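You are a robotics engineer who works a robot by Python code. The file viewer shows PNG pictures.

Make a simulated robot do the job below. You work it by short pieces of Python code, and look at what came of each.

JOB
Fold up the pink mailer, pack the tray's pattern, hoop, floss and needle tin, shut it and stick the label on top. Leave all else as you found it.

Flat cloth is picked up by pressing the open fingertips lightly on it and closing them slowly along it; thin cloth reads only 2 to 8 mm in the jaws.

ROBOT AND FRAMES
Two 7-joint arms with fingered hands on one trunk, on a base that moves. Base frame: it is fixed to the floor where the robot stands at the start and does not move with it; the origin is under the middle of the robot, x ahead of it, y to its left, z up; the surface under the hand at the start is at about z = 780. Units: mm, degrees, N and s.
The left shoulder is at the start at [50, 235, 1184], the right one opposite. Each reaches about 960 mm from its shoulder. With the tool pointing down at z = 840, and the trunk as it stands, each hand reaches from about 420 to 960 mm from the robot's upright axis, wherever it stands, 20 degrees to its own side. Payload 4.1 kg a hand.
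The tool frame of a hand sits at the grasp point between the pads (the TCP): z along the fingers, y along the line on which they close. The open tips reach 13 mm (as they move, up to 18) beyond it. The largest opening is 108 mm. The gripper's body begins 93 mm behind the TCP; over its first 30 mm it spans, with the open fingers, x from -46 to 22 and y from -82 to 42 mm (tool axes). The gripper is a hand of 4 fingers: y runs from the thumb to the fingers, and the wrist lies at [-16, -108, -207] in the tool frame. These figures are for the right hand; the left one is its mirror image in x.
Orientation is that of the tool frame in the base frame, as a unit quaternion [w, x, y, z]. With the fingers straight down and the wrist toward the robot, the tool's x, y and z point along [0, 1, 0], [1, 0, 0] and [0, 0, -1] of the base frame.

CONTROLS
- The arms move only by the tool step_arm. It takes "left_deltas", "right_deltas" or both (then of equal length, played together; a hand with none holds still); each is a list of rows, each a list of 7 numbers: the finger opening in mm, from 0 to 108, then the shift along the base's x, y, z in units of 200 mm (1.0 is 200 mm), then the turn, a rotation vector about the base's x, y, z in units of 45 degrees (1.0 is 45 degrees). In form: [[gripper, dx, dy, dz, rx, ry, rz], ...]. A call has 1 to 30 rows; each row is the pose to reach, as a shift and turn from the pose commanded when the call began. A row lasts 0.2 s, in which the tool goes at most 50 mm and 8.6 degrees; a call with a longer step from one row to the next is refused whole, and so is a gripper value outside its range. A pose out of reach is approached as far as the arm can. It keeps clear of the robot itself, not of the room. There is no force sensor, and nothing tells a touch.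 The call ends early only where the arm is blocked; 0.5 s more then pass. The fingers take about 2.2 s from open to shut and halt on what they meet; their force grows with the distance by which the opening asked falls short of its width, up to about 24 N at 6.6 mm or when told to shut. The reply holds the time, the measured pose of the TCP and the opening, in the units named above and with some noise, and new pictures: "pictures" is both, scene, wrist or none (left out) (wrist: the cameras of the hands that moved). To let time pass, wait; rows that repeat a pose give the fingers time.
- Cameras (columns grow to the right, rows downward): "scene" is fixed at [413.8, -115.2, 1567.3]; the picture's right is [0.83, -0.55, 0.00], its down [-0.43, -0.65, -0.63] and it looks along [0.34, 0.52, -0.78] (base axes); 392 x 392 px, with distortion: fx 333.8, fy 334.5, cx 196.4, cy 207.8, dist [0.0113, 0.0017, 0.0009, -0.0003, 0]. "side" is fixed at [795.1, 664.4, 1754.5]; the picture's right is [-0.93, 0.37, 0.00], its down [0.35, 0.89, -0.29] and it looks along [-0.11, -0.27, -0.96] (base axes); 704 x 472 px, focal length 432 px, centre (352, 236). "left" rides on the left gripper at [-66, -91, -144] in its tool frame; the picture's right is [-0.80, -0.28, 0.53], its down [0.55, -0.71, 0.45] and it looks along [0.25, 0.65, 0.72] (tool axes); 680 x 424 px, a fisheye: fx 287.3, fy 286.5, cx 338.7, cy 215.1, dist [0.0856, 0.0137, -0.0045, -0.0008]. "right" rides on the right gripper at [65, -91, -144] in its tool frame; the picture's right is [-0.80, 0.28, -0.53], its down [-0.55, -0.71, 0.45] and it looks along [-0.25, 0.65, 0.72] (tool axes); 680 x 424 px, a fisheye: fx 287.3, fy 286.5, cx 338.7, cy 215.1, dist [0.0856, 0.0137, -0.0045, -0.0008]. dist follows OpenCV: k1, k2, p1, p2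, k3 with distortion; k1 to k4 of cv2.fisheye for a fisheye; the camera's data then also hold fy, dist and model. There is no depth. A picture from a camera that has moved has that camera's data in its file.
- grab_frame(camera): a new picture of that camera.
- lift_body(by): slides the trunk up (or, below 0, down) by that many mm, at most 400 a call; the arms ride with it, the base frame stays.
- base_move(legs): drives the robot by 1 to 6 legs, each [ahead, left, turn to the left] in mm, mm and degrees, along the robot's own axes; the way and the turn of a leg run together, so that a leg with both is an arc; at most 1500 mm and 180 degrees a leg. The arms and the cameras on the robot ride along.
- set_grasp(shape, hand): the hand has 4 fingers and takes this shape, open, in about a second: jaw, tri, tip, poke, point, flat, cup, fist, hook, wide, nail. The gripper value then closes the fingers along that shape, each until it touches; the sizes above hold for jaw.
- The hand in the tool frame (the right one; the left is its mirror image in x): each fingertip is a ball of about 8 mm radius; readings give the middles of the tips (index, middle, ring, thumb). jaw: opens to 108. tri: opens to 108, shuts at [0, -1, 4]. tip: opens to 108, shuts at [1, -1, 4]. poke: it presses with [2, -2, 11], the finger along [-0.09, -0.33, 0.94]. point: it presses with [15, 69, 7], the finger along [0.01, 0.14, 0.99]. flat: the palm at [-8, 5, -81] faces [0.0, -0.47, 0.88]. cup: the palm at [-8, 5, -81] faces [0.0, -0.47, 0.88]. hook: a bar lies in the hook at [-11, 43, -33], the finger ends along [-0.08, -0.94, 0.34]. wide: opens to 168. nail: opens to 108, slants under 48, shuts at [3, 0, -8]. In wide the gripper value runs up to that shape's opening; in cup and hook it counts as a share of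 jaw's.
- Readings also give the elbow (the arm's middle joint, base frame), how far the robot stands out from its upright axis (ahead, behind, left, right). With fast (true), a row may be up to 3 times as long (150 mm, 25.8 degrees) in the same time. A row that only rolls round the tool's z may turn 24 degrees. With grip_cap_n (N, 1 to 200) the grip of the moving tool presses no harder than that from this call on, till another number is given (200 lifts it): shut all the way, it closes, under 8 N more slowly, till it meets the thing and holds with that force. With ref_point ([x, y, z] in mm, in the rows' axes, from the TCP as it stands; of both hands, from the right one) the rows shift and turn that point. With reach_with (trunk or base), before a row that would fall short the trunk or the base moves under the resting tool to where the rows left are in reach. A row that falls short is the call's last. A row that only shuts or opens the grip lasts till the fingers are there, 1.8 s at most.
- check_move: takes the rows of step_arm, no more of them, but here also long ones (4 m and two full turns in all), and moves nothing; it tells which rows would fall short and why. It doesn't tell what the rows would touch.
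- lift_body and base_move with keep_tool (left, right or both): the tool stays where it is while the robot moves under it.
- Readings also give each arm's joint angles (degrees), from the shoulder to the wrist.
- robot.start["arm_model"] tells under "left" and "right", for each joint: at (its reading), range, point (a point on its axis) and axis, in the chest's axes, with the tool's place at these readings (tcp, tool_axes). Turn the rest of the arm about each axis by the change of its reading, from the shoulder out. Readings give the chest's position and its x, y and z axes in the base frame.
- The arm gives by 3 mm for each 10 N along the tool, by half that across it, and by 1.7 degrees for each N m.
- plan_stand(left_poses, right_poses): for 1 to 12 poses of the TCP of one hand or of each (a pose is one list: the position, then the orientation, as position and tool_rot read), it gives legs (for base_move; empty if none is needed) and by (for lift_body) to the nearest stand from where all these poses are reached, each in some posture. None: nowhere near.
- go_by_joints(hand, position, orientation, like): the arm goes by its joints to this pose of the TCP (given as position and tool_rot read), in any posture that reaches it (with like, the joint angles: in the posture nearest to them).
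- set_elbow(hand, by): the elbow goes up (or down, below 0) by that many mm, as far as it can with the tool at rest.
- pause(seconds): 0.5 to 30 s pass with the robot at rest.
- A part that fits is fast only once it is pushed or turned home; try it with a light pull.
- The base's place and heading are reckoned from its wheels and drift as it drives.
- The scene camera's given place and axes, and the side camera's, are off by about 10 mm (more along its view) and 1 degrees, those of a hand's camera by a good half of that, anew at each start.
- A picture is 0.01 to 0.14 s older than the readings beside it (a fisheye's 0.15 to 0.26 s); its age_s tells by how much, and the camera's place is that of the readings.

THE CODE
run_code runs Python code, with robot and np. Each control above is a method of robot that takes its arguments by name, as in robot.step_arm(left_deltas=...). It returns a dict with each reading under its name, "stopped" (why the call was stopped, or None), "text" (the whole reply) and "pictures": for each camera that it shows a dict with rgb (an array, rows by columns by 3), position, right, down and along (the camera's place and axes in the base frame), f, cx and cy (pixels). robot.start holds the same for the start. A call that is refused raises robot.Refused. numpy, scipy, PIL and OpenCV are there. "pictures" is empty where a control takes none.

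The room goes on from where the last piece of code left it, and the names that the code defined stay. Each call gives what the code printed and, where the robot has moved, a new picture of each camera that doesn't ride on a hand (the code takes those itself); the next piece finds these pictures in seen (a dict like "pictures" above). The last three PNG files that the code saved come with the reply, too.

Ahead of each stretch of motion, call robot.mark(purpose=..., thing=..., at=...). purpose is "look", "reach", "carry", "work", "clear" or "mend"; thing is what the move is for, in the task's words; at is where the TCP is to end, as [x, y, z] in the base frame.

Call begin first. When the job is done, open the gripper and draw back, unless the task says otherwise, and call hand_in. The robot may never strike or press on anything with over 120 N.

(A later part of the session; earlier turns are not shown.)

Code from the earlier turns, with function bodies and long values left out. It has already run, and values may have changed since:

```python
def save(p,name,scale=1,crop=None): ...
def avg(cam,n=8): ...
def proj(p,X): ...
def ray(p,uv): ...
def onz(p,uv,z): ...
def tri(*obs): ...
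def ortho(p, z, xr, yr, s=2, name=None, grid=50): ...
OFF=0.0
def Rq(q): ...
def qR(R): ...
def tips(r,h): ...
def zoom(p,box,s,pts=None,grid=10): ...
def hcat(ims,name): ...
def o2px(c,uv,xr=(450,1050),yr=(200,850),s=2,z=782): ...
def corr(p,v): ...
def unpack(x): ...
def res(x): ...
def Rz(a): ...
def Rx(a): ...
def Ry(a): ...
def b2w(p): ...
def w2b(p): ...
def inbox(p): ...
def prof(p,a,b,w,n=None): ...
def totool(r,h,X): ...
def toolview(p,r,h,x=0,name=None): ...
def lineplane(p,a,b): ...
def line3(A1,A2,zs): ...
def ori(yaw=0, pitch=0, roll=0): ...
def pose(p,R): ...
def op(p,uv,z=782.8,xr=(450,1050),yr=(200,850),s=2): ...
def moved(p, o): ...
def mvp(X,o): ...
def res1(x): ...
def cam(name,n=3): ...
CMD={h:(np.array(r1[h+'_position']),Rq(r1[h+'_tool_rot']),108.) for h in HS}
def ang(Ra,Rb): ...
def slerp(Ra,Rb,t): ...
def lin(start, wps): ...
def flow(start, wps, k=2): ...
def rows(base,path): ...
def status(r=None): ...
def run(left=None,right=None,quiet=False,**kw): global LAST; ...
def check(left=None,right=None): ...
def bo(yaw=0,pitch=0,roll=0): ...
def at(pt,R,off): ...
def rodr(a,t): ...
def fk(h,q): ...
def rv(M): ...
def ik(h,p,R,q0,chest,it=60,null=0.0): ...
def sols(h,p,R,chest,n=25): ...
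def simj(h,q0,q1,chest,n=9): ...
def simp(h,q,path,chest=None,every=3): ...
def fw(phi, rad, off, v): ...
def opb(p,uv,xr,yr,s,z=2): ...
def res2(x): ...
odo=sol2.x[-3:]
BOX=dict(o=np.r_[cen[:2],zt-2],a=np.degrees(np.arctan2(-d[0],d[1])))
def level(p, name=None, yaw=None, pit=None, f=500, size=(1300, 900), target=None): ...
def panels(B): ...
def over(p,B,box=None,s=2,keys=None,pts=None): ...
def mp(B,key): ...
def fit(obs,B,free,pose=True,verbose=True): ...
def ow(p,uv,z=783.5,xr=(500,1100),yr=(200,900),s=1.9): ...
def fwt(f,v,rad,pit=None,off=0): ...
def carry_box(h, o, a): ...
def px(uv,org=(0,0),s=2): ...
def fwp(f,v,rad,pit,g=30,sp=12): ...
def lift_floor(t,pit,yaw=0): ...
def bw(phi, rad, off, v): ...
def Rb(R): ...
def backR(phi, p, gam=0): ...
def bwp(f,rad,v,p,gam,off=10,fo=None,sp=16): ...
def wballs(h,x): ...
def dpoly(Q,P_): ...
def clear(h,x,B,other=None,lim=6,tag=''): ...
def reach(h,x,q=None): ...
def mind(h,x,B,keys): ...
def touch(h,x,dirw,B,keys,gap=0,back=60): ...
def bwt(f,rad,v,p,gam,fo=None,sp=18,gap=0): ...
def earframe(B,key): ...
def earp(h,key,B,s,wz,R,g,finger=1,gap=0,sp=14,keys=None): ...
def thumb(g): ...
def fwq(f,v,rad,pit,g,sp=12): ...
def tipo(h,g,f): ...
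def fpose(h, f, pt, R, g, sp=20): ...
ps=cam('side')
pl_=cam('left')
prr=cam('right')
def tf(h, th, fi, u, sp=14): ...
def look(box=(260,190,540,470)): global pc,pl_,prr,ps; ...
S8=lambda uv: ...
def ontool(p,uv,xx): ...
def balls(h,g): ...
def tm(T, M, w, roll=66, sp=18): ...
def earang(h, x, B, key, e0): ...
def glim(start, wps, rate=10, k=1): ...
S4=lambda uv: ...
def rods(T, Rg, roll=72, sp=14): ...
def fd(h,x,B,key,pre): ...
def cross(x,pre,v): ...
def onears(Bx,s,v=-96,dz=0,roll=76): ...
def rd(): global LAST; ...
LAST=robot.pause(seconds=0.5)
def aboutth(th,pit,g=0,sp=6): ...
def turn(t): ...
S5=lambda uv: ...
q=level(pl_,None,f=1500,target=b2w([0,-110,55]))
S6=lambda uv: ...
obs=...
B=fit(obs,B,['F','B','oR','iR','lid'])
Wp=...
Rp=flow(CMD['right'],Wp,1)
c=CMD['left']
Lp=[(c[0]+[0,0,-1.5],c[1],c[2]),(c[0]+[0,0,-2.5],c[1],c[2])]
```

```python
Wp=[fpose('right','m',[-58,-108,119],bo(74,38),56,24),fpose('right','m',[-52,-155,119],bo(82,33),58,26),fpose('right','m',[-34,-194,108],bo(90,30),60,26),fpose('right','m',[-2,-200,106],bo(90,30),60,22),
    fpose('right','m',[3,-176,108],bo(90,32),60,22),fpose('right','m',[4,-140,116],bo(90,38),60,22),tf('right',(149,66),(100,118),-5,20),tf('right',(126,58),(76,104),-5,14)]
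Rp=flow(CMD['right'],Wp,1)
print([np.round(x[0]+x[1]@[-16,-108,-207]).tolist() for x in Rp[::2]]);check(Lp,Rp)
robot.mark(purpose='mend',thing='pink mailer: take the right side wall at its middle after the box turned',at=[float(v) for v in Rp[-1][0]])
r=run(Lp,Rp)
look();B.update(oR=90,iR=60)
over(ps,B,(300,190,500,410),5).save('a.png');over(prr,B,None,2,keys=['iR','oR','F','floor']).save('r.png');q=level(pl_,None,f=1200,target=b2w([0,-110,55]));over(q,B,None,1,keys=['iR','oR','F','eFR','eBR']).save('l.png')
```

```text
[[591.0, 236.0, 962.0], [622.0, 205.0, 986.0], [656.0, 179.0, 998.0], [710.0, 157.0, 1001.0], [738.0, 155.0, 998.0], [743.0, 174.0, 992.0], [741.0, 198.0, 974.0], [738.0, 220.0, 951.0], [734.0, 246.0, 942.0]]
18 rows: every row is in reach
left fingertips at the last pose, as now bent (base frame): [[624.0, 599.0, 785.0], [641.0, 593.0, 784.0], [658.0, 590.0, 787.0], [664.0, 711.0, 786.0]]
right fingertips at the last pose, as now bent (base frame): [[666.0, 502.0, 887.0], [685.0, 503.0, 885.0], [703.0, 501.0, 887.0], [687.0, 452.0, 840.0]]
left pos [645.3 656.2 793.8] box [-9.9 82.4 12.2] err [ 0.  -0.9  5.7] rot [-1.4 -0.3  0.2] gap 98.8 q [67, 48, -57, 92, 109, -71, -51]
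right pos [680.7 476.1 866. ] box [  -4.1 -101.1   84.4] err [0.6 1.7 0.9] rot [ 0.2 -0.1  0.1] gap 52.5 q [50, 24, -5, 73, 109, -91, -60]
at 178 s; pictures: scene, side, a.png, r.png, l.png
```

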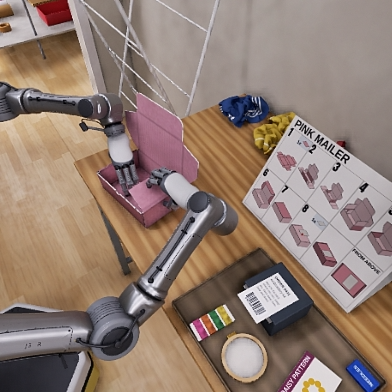

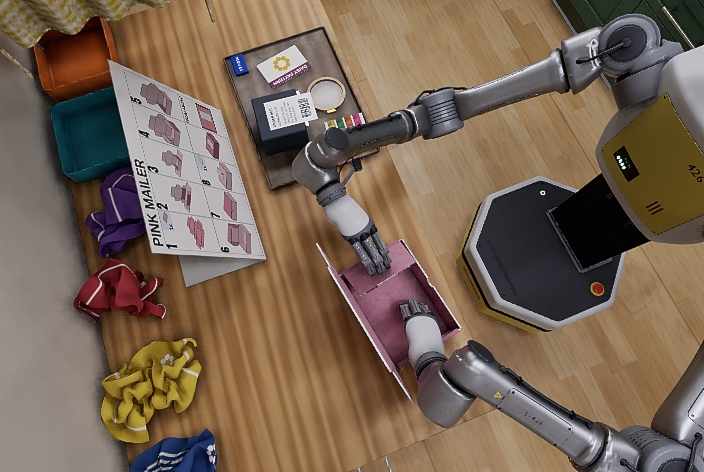

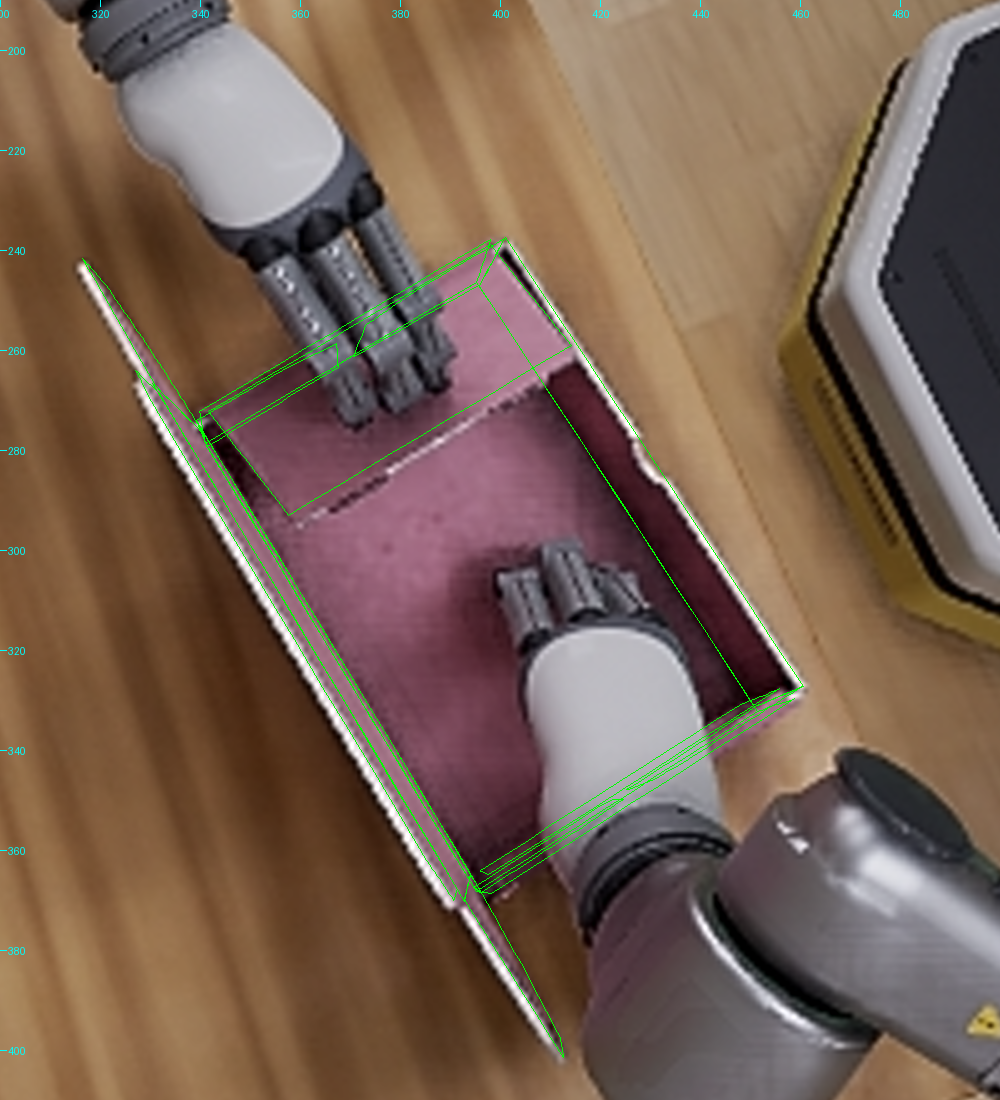

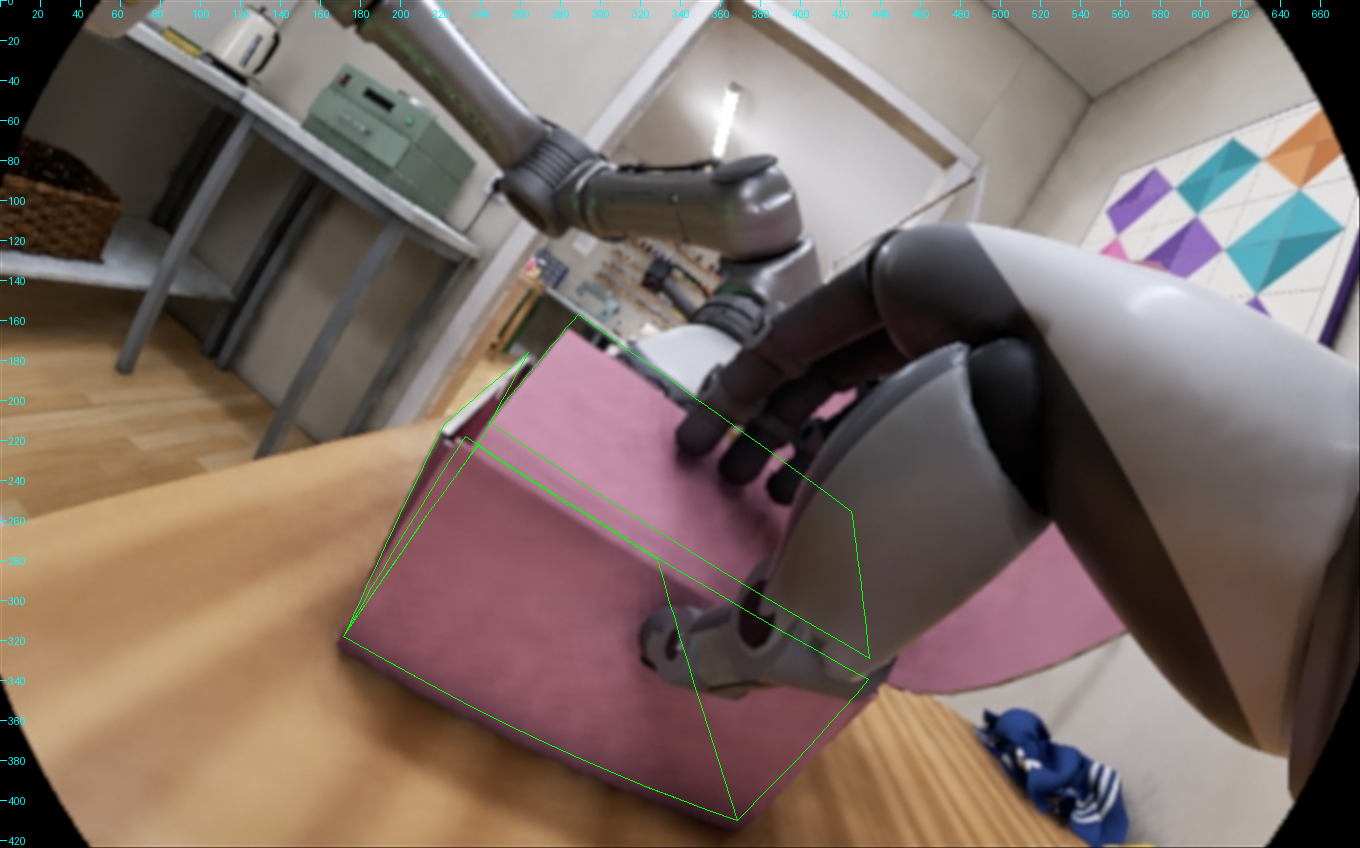

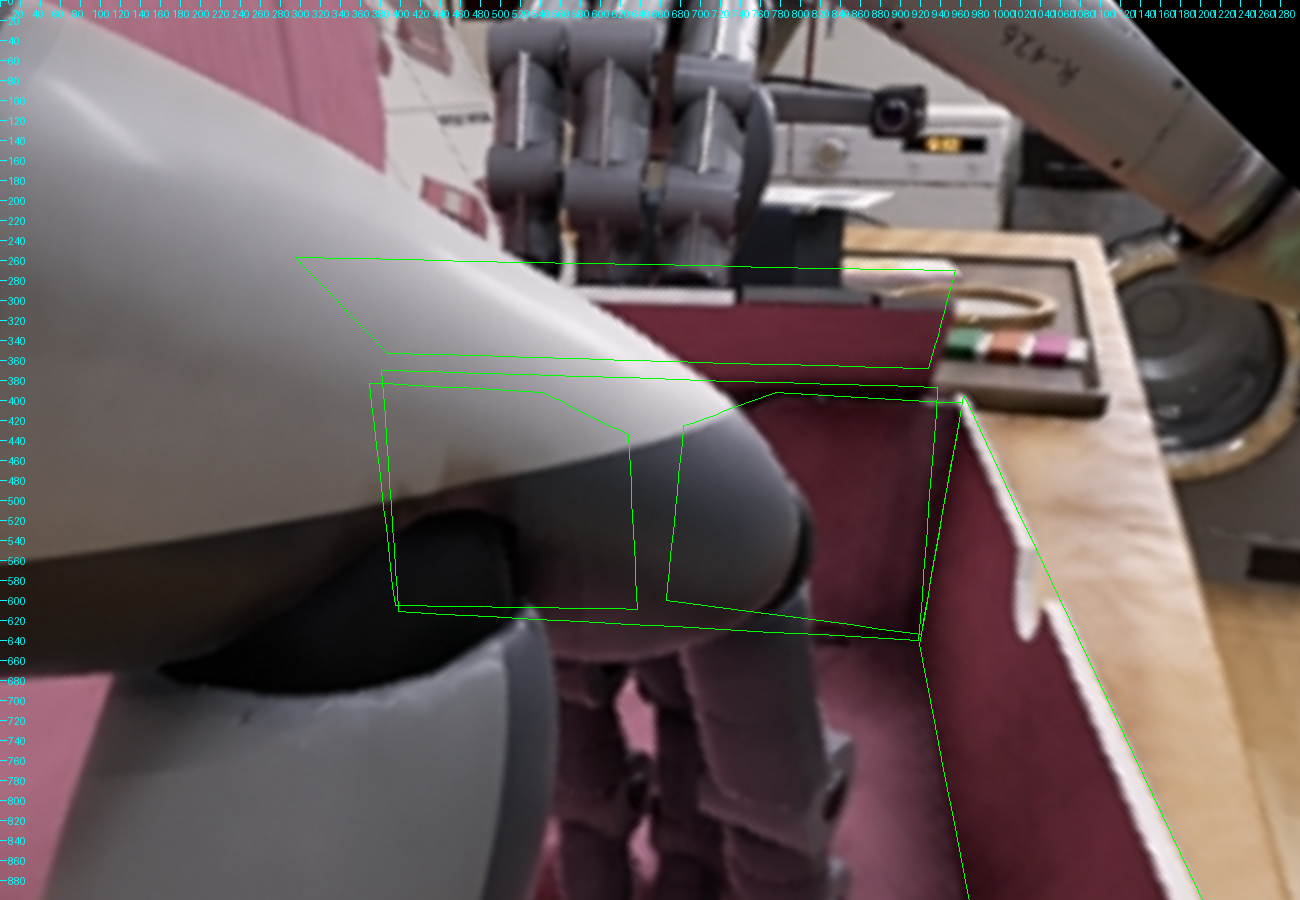

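```python
W3=[tf('right',(125,53),(66,81),-5,13),tf('right',(125,48),(68,60),-5,13),tf('right',(125,42),(77,43),-5,12),tf('right',(125,37),(88,33),-5,10),tf('right',(124.7,33),(98,27),-5,8)]
Rp=glim(CMD['right'],W3,7,1)
e=Rp[-1];Rp+=[(e[0]+[0,0,-1],e[1],0),(e[0]+[0,0,-2],e[1],0),(e[0]+[0,0,-3],e[1],0)]
th=Rp[-1][0]+Rp[-1][1]@np.array([0,-12,1.])
def aboutR(th,pit,g=0,sp=6):
    R=bo(90,pit);return (th-R@np.array([0,-12,1.]),R,g,sp)
Rp+=[aboutR(th+[0,0,-z],p)[:3] for z,p in[(1,-8),(2,-3),(3,1),(4,5),(5,5),(6,5),(6,5)]]
for i,x in enumerate(Rp):
    clear('right',x,dict(B,iR=180,oR=90),CMD['left'],lim=2,tag='%d g%.0f '%(i,x[2])+str([np.round(w2b(x[0]+x[1]@tipo('right',x[2],f))).tolist() for f in 'mt']))
check(None,Rp)
robot.mark(purpose='work',thing='pink mailer: roll the right inner wall down and lock its tabs',at=[float(v) for v in Rp[-1][0]])
r=run(None,Rp,grip_cap_n=200)
print(LAST['right_fingertips'],{k:np.round(w2b(v),1) for k,v in zip('imrt',tips(LAST,'right'))})
look();B.update(oR=90,iR=180)
over(ps,B,(300,190,500,410),5).save('a.png');over(prr,B,None,2,keys=['iR','oR','F','floor']).save('r.png');q=level(pl_,None,f=1500,target=b2w([-20,-110,35]));over(q,B,None,1,keys=['iR','F']).save('l.png')
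```

```text
0 g52 [[5.0, -72.0, 96.0], [-2.0, -126.0, 56.0]] oR:ttip 2
1 g51 [[5.0, -68.0, 88.0], [-2.0, -126.0, 55.0]] oR:ttip 1
2 g50 [[5.0, -66.0, 80.0], [-2.0, -126.0, 53.0]] oR:ttip 1
3 g46 [[5.0, -66.0, 69.0], [-2.0, -125.0, 51.0]] oR:ttip 1
4 g43 [[5.0, -68.0, 59.0], [-2.0, -125.0, 48.0]] oR:ttip 1
5 g37 [[5.0, -72.0, 50.0], [-3.0, -125.0, 45.0]] oR:ttip 1
6 g32 [[5.0, -77.0, 42.0], [-3.0, -125.0, 42.0]] oR:ttip 1
7 g26 [[5.0, -83.0, 37.0], [-4.0, -125.0, 40.0]] oR:ttip 1
8 g21 [[5.0, -88.0, 32.0], [-4.0, -125.0, 37.0]] oR:ttip 1
9 g16 [[5.0, -93.0, 29.0], [-5.0, -125.0, 35.0]] oR:ttip 1
10 g11 [[5.0, -98.0, 26.0], [-5.0, -125.0, 33.0]] oR:ttip 1; iR:itip 1
11 g0 [[5.0, -103.0, 26.0], [-6.0, -120.0, 31.0]] eFR:ttip -2; eBR:mtip 0; oR:ttip -5; iR:mtip -4
12 g0 [[5.0, -103.0, 25.0], [-6.0, -120.0, 30.0]] eFR:ttip -2; eBR:mtip 0; oR:ttip -5; iR:mtip -4
13 g0 [[5.0, -103.0, 24.0], [-6.0, -120.0, 29.0]] eFR:ttip -2; eBR:mtip 0; oR:ttip -5; iR:mtip -4
14 g0 [[5.0, -103.0, 25.0], [-6.0, -119.0, 28.0]] eFR:ttip -2; eBR:mtip 1; oR:ttip -5; iR:itip -3
15 g0 [[5.0, -102.0, 25.0], [-6.0, -119.0, 27.0]] eFR:ttip -3; eBR:mtip 1; oR:ttip -5; iR:mtip -3
16 g0 [[5.0, -102.0, 26.0], [-6.0, -119.0, 27.0]] eFR:ttip -3; eBR:rtip 1; oR:ttip -5; iR:rtip -3
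17 g0 [[5.0, -102.0, 26.0], [-6.0, -119.0, 26.0]] eFR:ttip -3; eBR:rtip 1; oR:ttip -5; iR:rtip -3
18 g0 [[5.0, -102.0, 25.0], [-6.0, -119.0, 25.0]] eFR:ttip -3; eBR:rtip 1; oR:ttip -5; iR:rtip -3
19 g0 [[5.0, -102.0, 24.0], [-6.0, -119.0, 24.0]] eFR:ttip -3; eBR:rtip 1; oR:ttip -5; iR:rtip -3
20 g0 [[5.0, -102.0, 24.0], [-6.0, -119.0, 24.0]] eFR:ttip -3; eBR:rtip 1; oR:ttip -5; iR:rtip -3
21 rows: every row is in reach
right fingertips at the last pose, as now bent (base frame): [[667.0, 499.0, 808.0], [685.0, 502.0, 809.0], [702.0, 505.0, 812.0], [689.0, 434.0, 804.0]]
left pos [645.3 655.8 793.9] box [-9.9 82.  12.3] err [ 0.  -1.3  5.8] rot [-1.6 -0.2  0.3] gap 99.1 q [66, 48, -57, 92, 109, -70, -51]
right pos [681.7 465.1 810.5] box [  -4.9 -112.1   28.9] err [ 0.4 -1.8  1.4] rot [-0.2 -0.1 -0.3] gap 18.0 q [57, 27, -25, 82, 87, -94, -49]
[[8.1, 10.9, 2.6], [-10.4, 12.4, 2.0], [-27.5, 12.8, -0.6], [0.6, -8.9, 0.3]] {'i': array([ -13. , -101. ,   27.2]), 'm': array([  5.5, -99.6,  28. ]), 'r': array([ 22.6, -99.5,  30.6]), 't': array([  -5.6, -121. ,   27.9])}
at 186 s; pictures: scene, side, a.png, r.png, l.png
```

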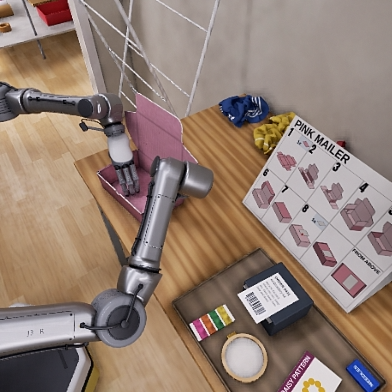

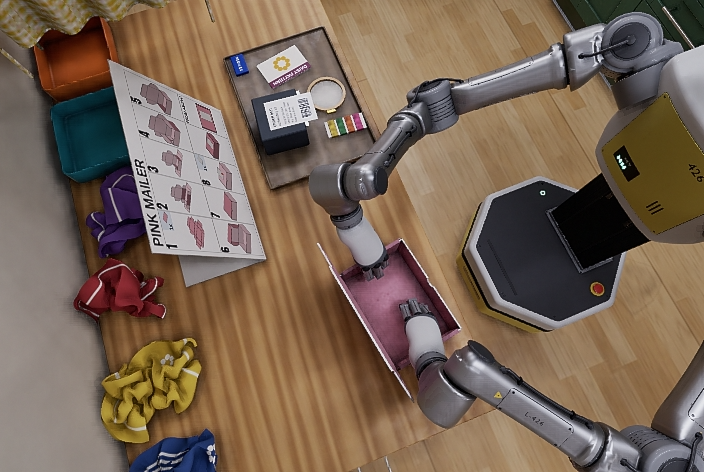

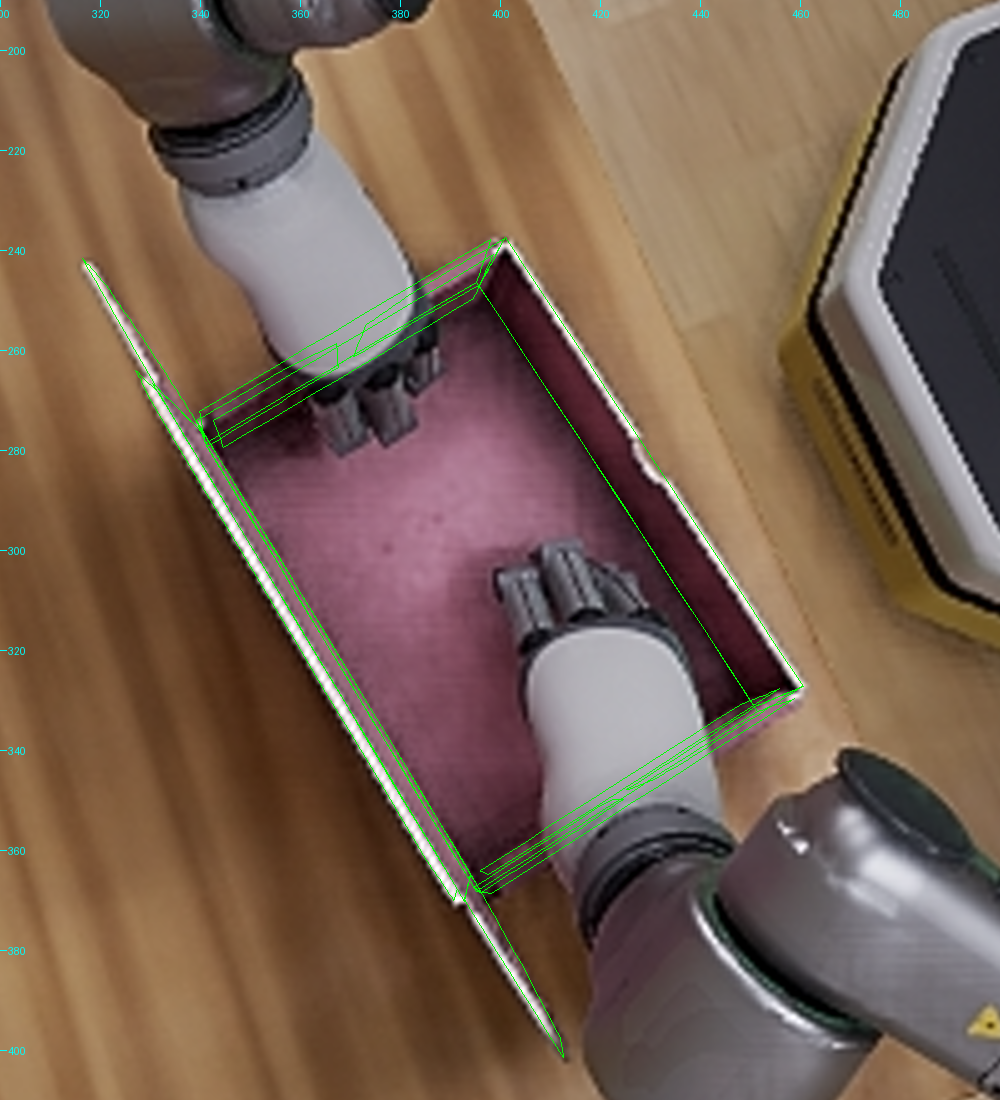

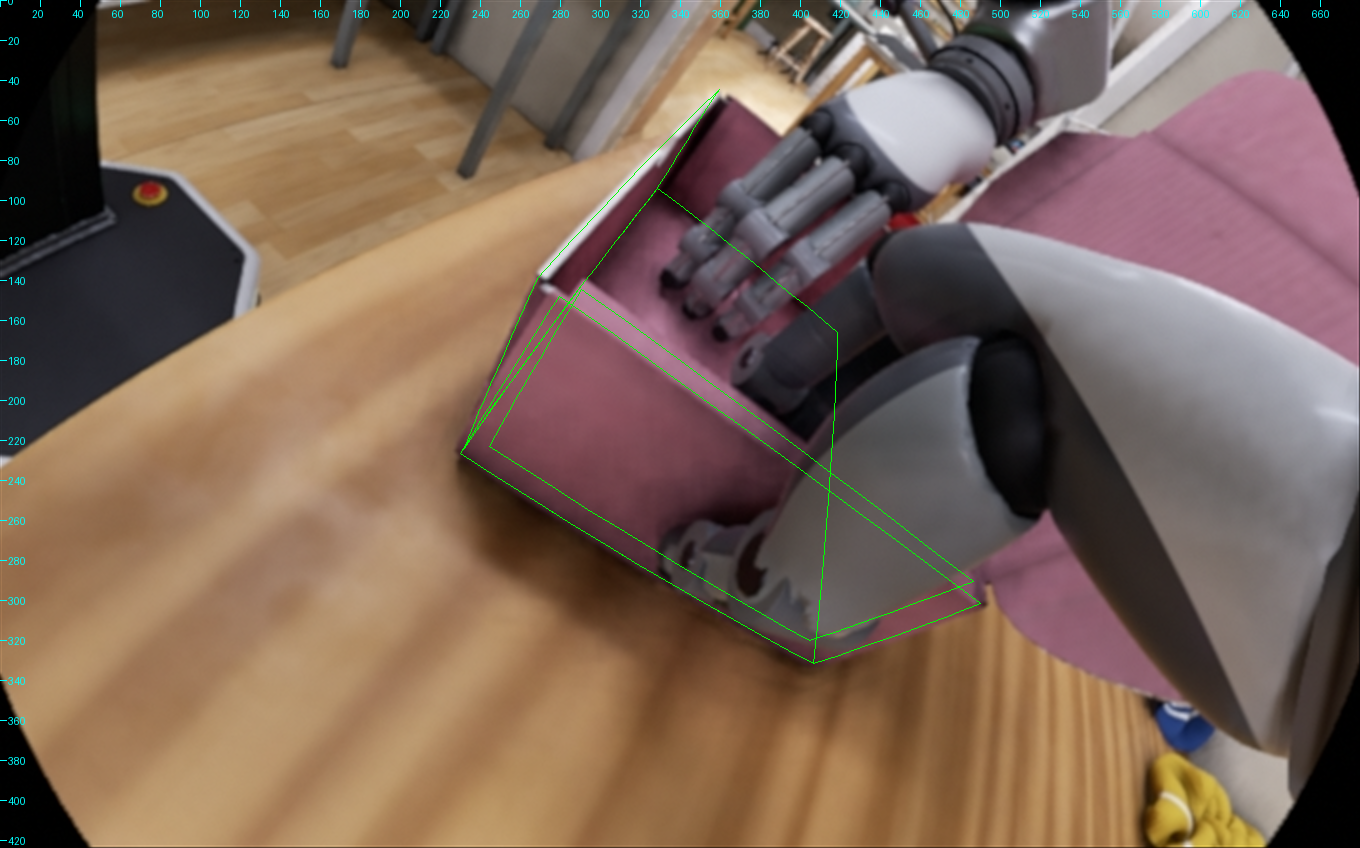

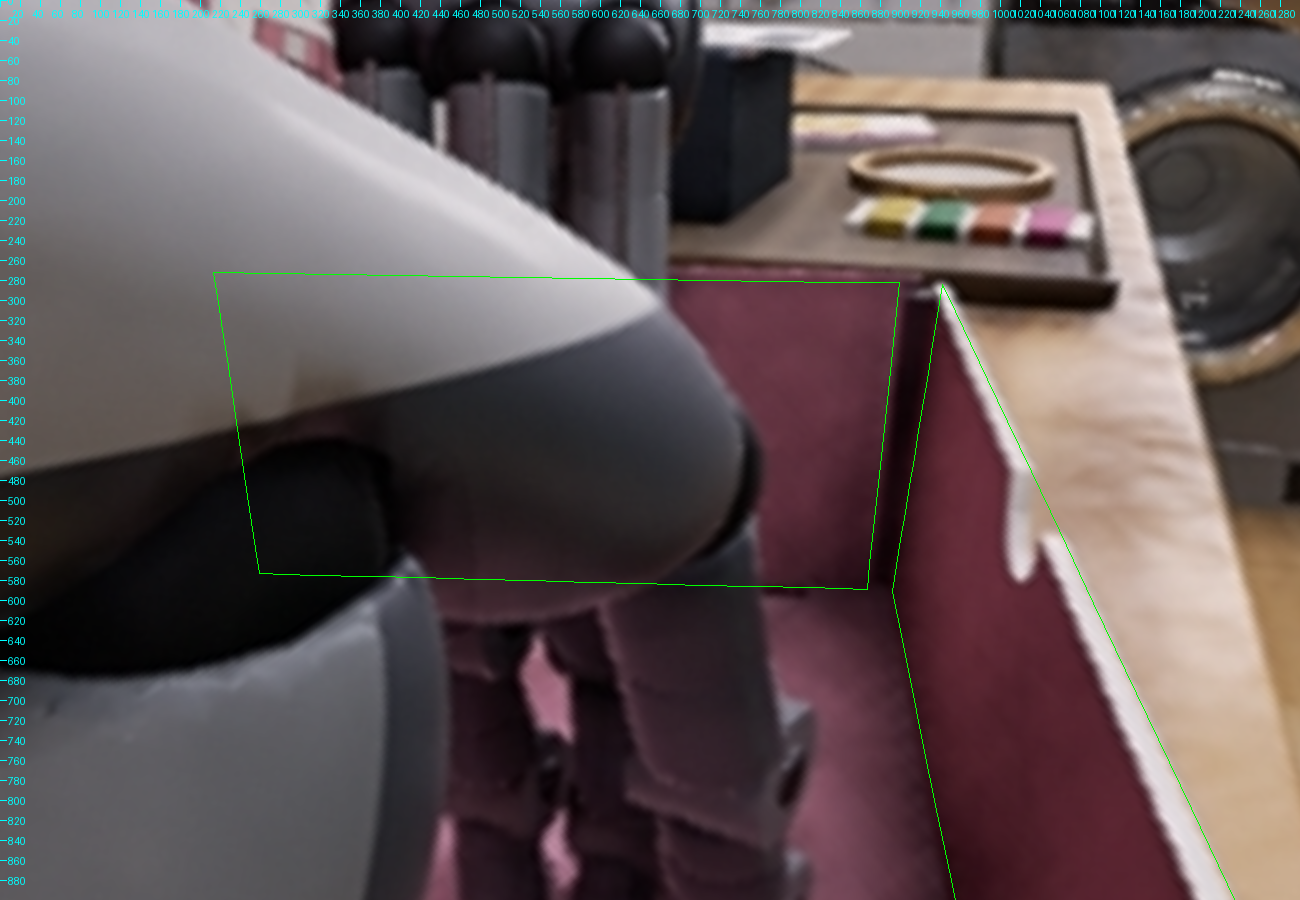

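```python
ps=cam('side',6);pc=cam('scene',6)
a_=ortho(ps,792,(520,930),(-230,230),2.4,None,50);b_=ortho(pc,792,(520,930),(-230,230),2.4,None,50)
a_.save('a.png');b_.save('b.png')
print(odo, OFF)
```

```text
[ 4.9  1.  -0.2] 0.0
at 190 s; pictures: a.png, b.png
```

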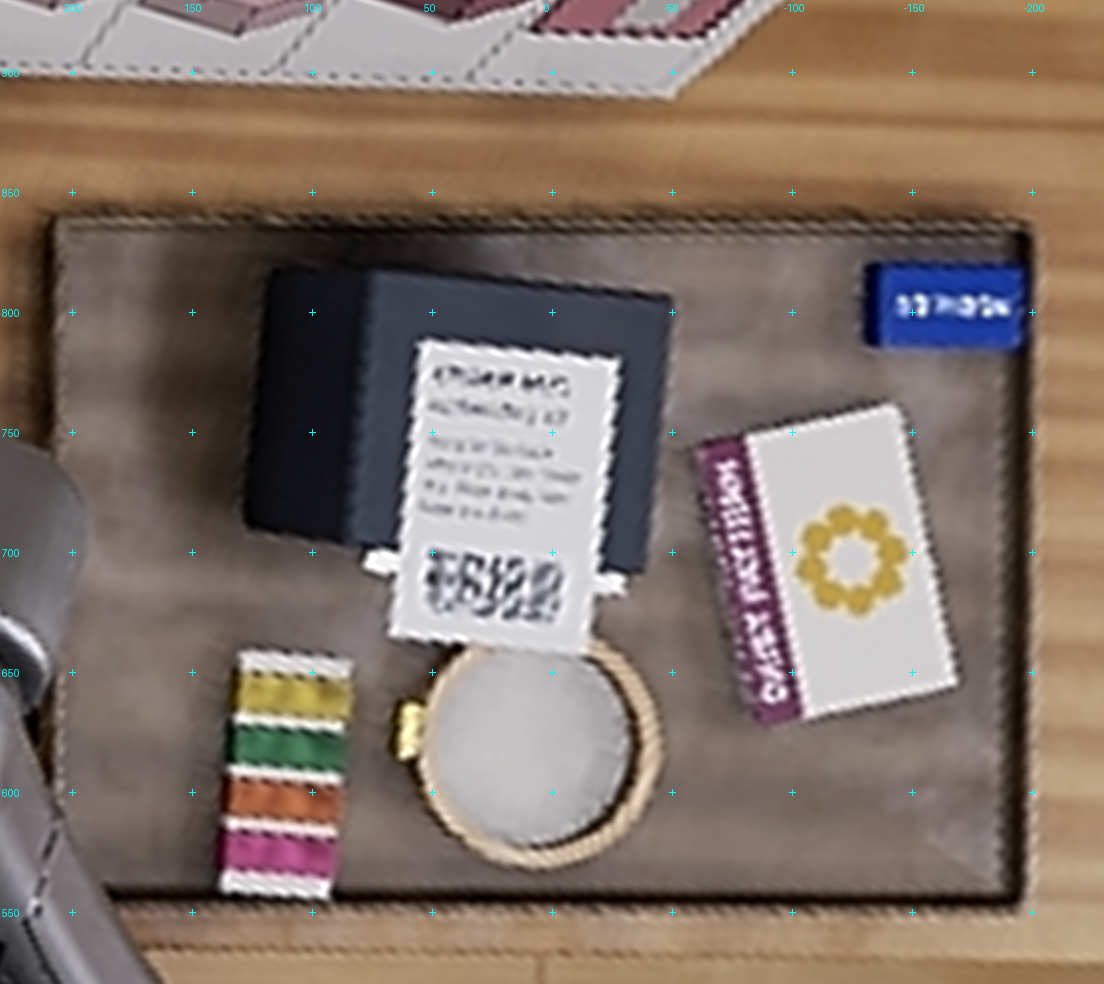

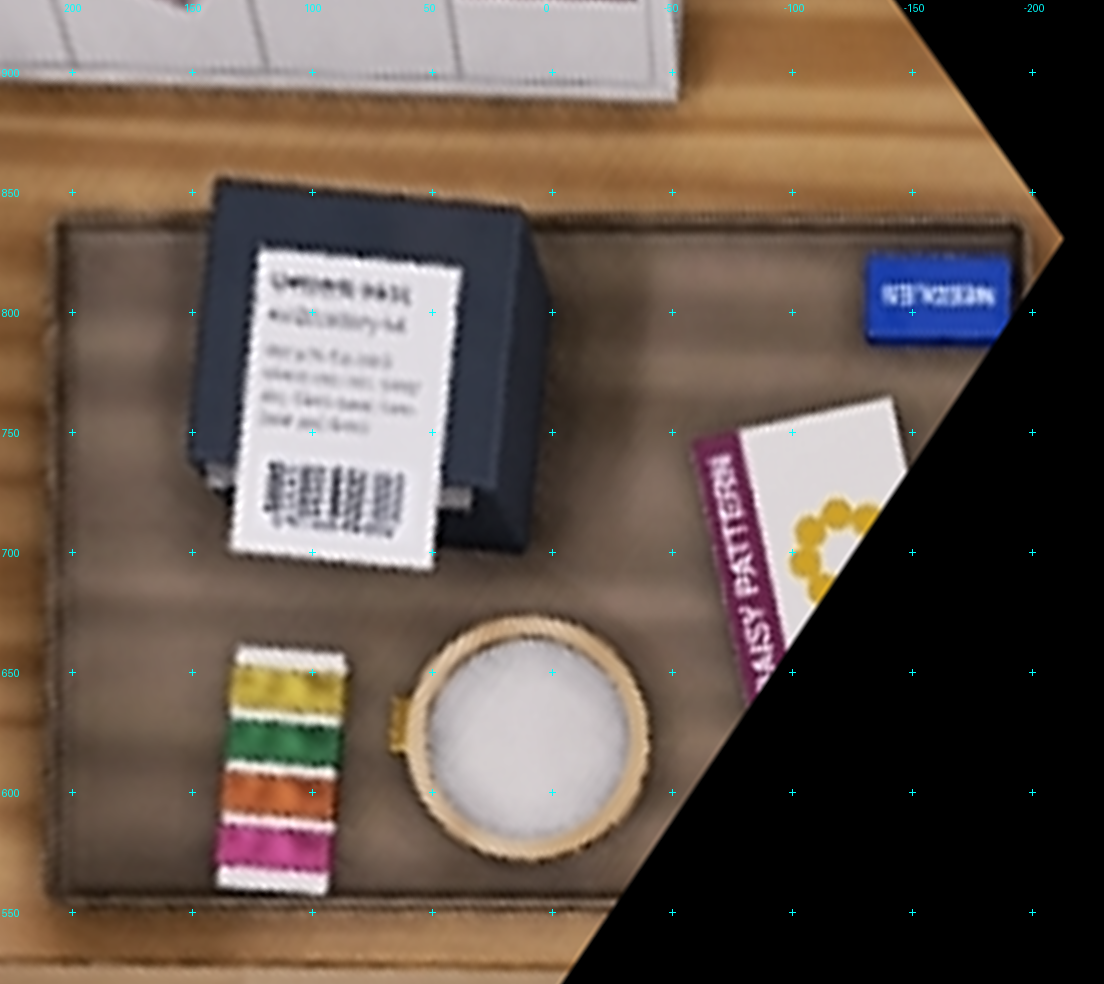

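```python
cL=CMD['left'];cR=CMD['right']
Lp=lin(cL,[(cL[0]+[0,0,22],cL[1],104,12)]);Lp+=flow(Lp[-1],[(b2w([-22,95,105]),bo(-100,0),100,36),(b2w([-50,200,130]),bo(-99,0),80,40)],1)
for i,x in enumerate(Lp):clear('left',x,B,cR,lim=5,tag='L%d'%i)
B0=dict(o=BOX['o'].copy(),a=BOX['a']);o2=np.array([640.,580.,781.6]);a2=-1.5
c1=(cR[0]+[0,0,1.0],cR[1],0)
def turn(t):
    a=B0['a']+(a2-B0['a'])*t;o=B0['o']+(o2-B0['o'])*t;dR=Rz(a-B0['a']);return (o+dR@(c1[0]-B0['o']),dR@c1[1],0)
Rp=[(cR[0]+[0,0,-z],cR[1],0) for z in(2,3.5,3.5,1)]+[turn(t) for t in(0,.1,.35,.65,.9,1)]
Lp=[cL]*2+Lp
check(Lp,Rp)
# reach from the new stand
ch=np.array(LAST['chest position'])+[50,-215,0]
def tryp(h,p,R,q=None,ch=ch):
    q,e,pts=ik(h,np.array(p,float),R,LAST[h+'_joint angles'] if q is None else q,ch,80,0.3);print(h,np.round(p),'d=%.0f e=%.3f'%(np.linalg.norm(pts[5]-pts[1]),e),np.round(q).astype(int).tolist(),'elbow',np.round(pts[3]));return q
for p,R in[((695,-115,797),ori(102)),((695,-115,900),ori(102)),((622,8,797),ori(120)),((610,110,797),ori(85)),((805,-160,800),ori(0)),((690,365,800),ori(90)),((690,365,900),ori(90)),((690,365,800),ori(0))]: tryp('right',p,R)
```

```text
L0 floor:itip 3; dL:wrist 1; oL:t1 3
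L1 oL:t1 5
L2 
L3 
L4 
L5 
L6 
L7 
10 rows: every row is in reach
left fingertips at the last pose, as now bent (base frame): [[579.0, 704.0, 908.0], [597.0, 703.0, 907.0], [614.0, 703.0, 910.0], [593.0, 822.0, 909.0]]
right fingertips at the last pose, as now bent (base frame): [[624.0, 480.0, 808.0], [642.0, 481.0, 810.0], [659.0, 480.0, 812.0], [631.0, 460.0, 809.0]]
right [ 695 -115  797] d=670 e=0.000 [60, 65, -49, 65, 118, -94, -89] elbow [ 390. -196. 1024.]
right [ 695 -115  900] d=668 e=0.002 [71, 69, -54, 65, 125, -99, -84] elbow [ 390. -198. 1085.]
right [622   8 797] d=577 e=0.000 [59, 68, -52, 95, 122, -88, -83] elbow [ 374. -210. 1028.]
right [610 110 797] d=489 e=0.000 [45, 64, -38, 117, 98, -69, -32] elbow [ 350. -214.  965.]
right [ 805 -160  800] d=622 e=0.000 [43, 59, -29, 82, 56, -66, 21] elbow [ 361. -198.  939.]
right [690 365 800] d=588 e=0.000 [67, 32, -55, 94, 88, -68, -23] elbow [497. -13. 961.]
right [690 365 900] d=585 e=0.000 [77, 35, -53, 94, 96, -71, -19] elbow [ 510.  -16. 1030.]
right [690 365 800] d=509 e=0.000 [75, 30, -77, 109, 41, -89, 94] elbow [512.  14. 993.]
at 192 s; pictures: scene, side
```

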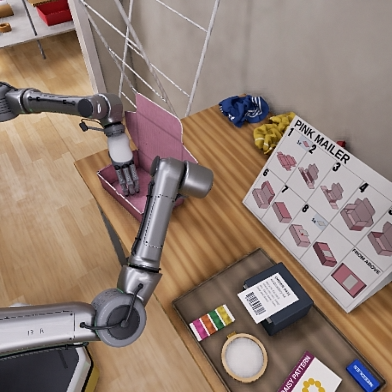

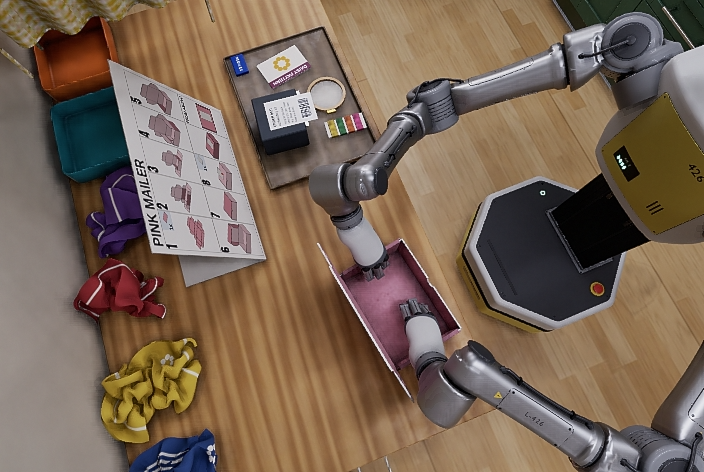

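```python
robot.mark(purpose='carry',thing='pink mailer: set it square beside the tray',at=[float(v) for v in Rp[-1][0]+[50,-215,0]])
r=run(Lp,Rp)
BOX.update(o=o2,a=a2)
def rebase():
    for h in CMD: CMD[h]=(np.array(LAST[h+'_position']),Rq(LAST[h+'_tool_rot']),CMD[h][2])
if r:
    p0=np.array(LAST['right_position'])
    LAST=robot.base_move(legs=[[50,-215,0]]);print(LAST['stopped']);print(LAST['text'])
    BOX['o']=BOX['o']+(np.array(LAST['right_position'])-p0)*[1,1,0]
    rebase()
look((200,100,480,380))
over(ps,B,(240,90,480,330),5).save('a.png');over(prr,B,None,2,keys=['iR','oR','F','floor','iL','lid','dL']).save('r.png');over(pl_,B,None,2).save('l.png')
```

```text
left pos [586.7 767.2 912.3] box [-49.7 201.4 130.7] err [0.1 1.4 0.7] rot [ 0.  -0.1 -0.3] gap 76.8 q [68, 71, -50, 109, 117, -72, -38]
right pos [631.6 469.5 811.7] box [-53.6 -99.7  30.1] err [-0.5 -0.4  1.6] rot [-0.4  0.1  0.1] gap 12.5 q [48, 31, -25, 102, 81, -89, -31]
None
time_s: 197.0
left_position: [636.5, 555.2, 913.8]
left_tool_rot: [0.0, 1.0, 0.005, -0.001]
left_finger_gap: 81.0
left_shape: jaw
left_fingertips: [[-8.4, 46.8, 4.6], [9.6, 47.3, 4.4], [27.3, 48.6, 1.7], [4.5, -47.9, 2.4]]
left_joint angles: [67.4, 70.8, -49.5, 109.6, 117.0, -71.1, -37.4]
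left_elbow: [379.8, 868.9, 1077.3]
right_position: [680.9, 258.6, 811.6]
right_tool_rot: [0.0, 0.011, 0.999, 0.04]
right_finger_gap: 12.1
right_shape: wide
right_fingertips: [[8.6, 10.6, 4.4], [-9.6, 10.5, 2.3], [-26.7, 10.1, -1.4], [1.3, -9.0, 0.5]]
right_joint angles: [48.1, 30.7, -24.9, 101.5, 81.2, -89.0, -30.6]
right_elbow: [438.4, -45.2, 861.6]
trunk travel left (down, up): [-558.0, 382.0]
robot x, y, heading: [52.6, 335.8, -0.1]
stands out: [693.0, 289.0, 615.0, 458.0]
chest position: [55.7, 336.1, 1051.9]
chest axes: [[1.0, -0.002, -0.0039], [0.002, 1.0, -0.0009], [0.0039, 0.0009, 1.0]]
at 197 s; pictures: scene, side, a.png, r.png, l.png
```

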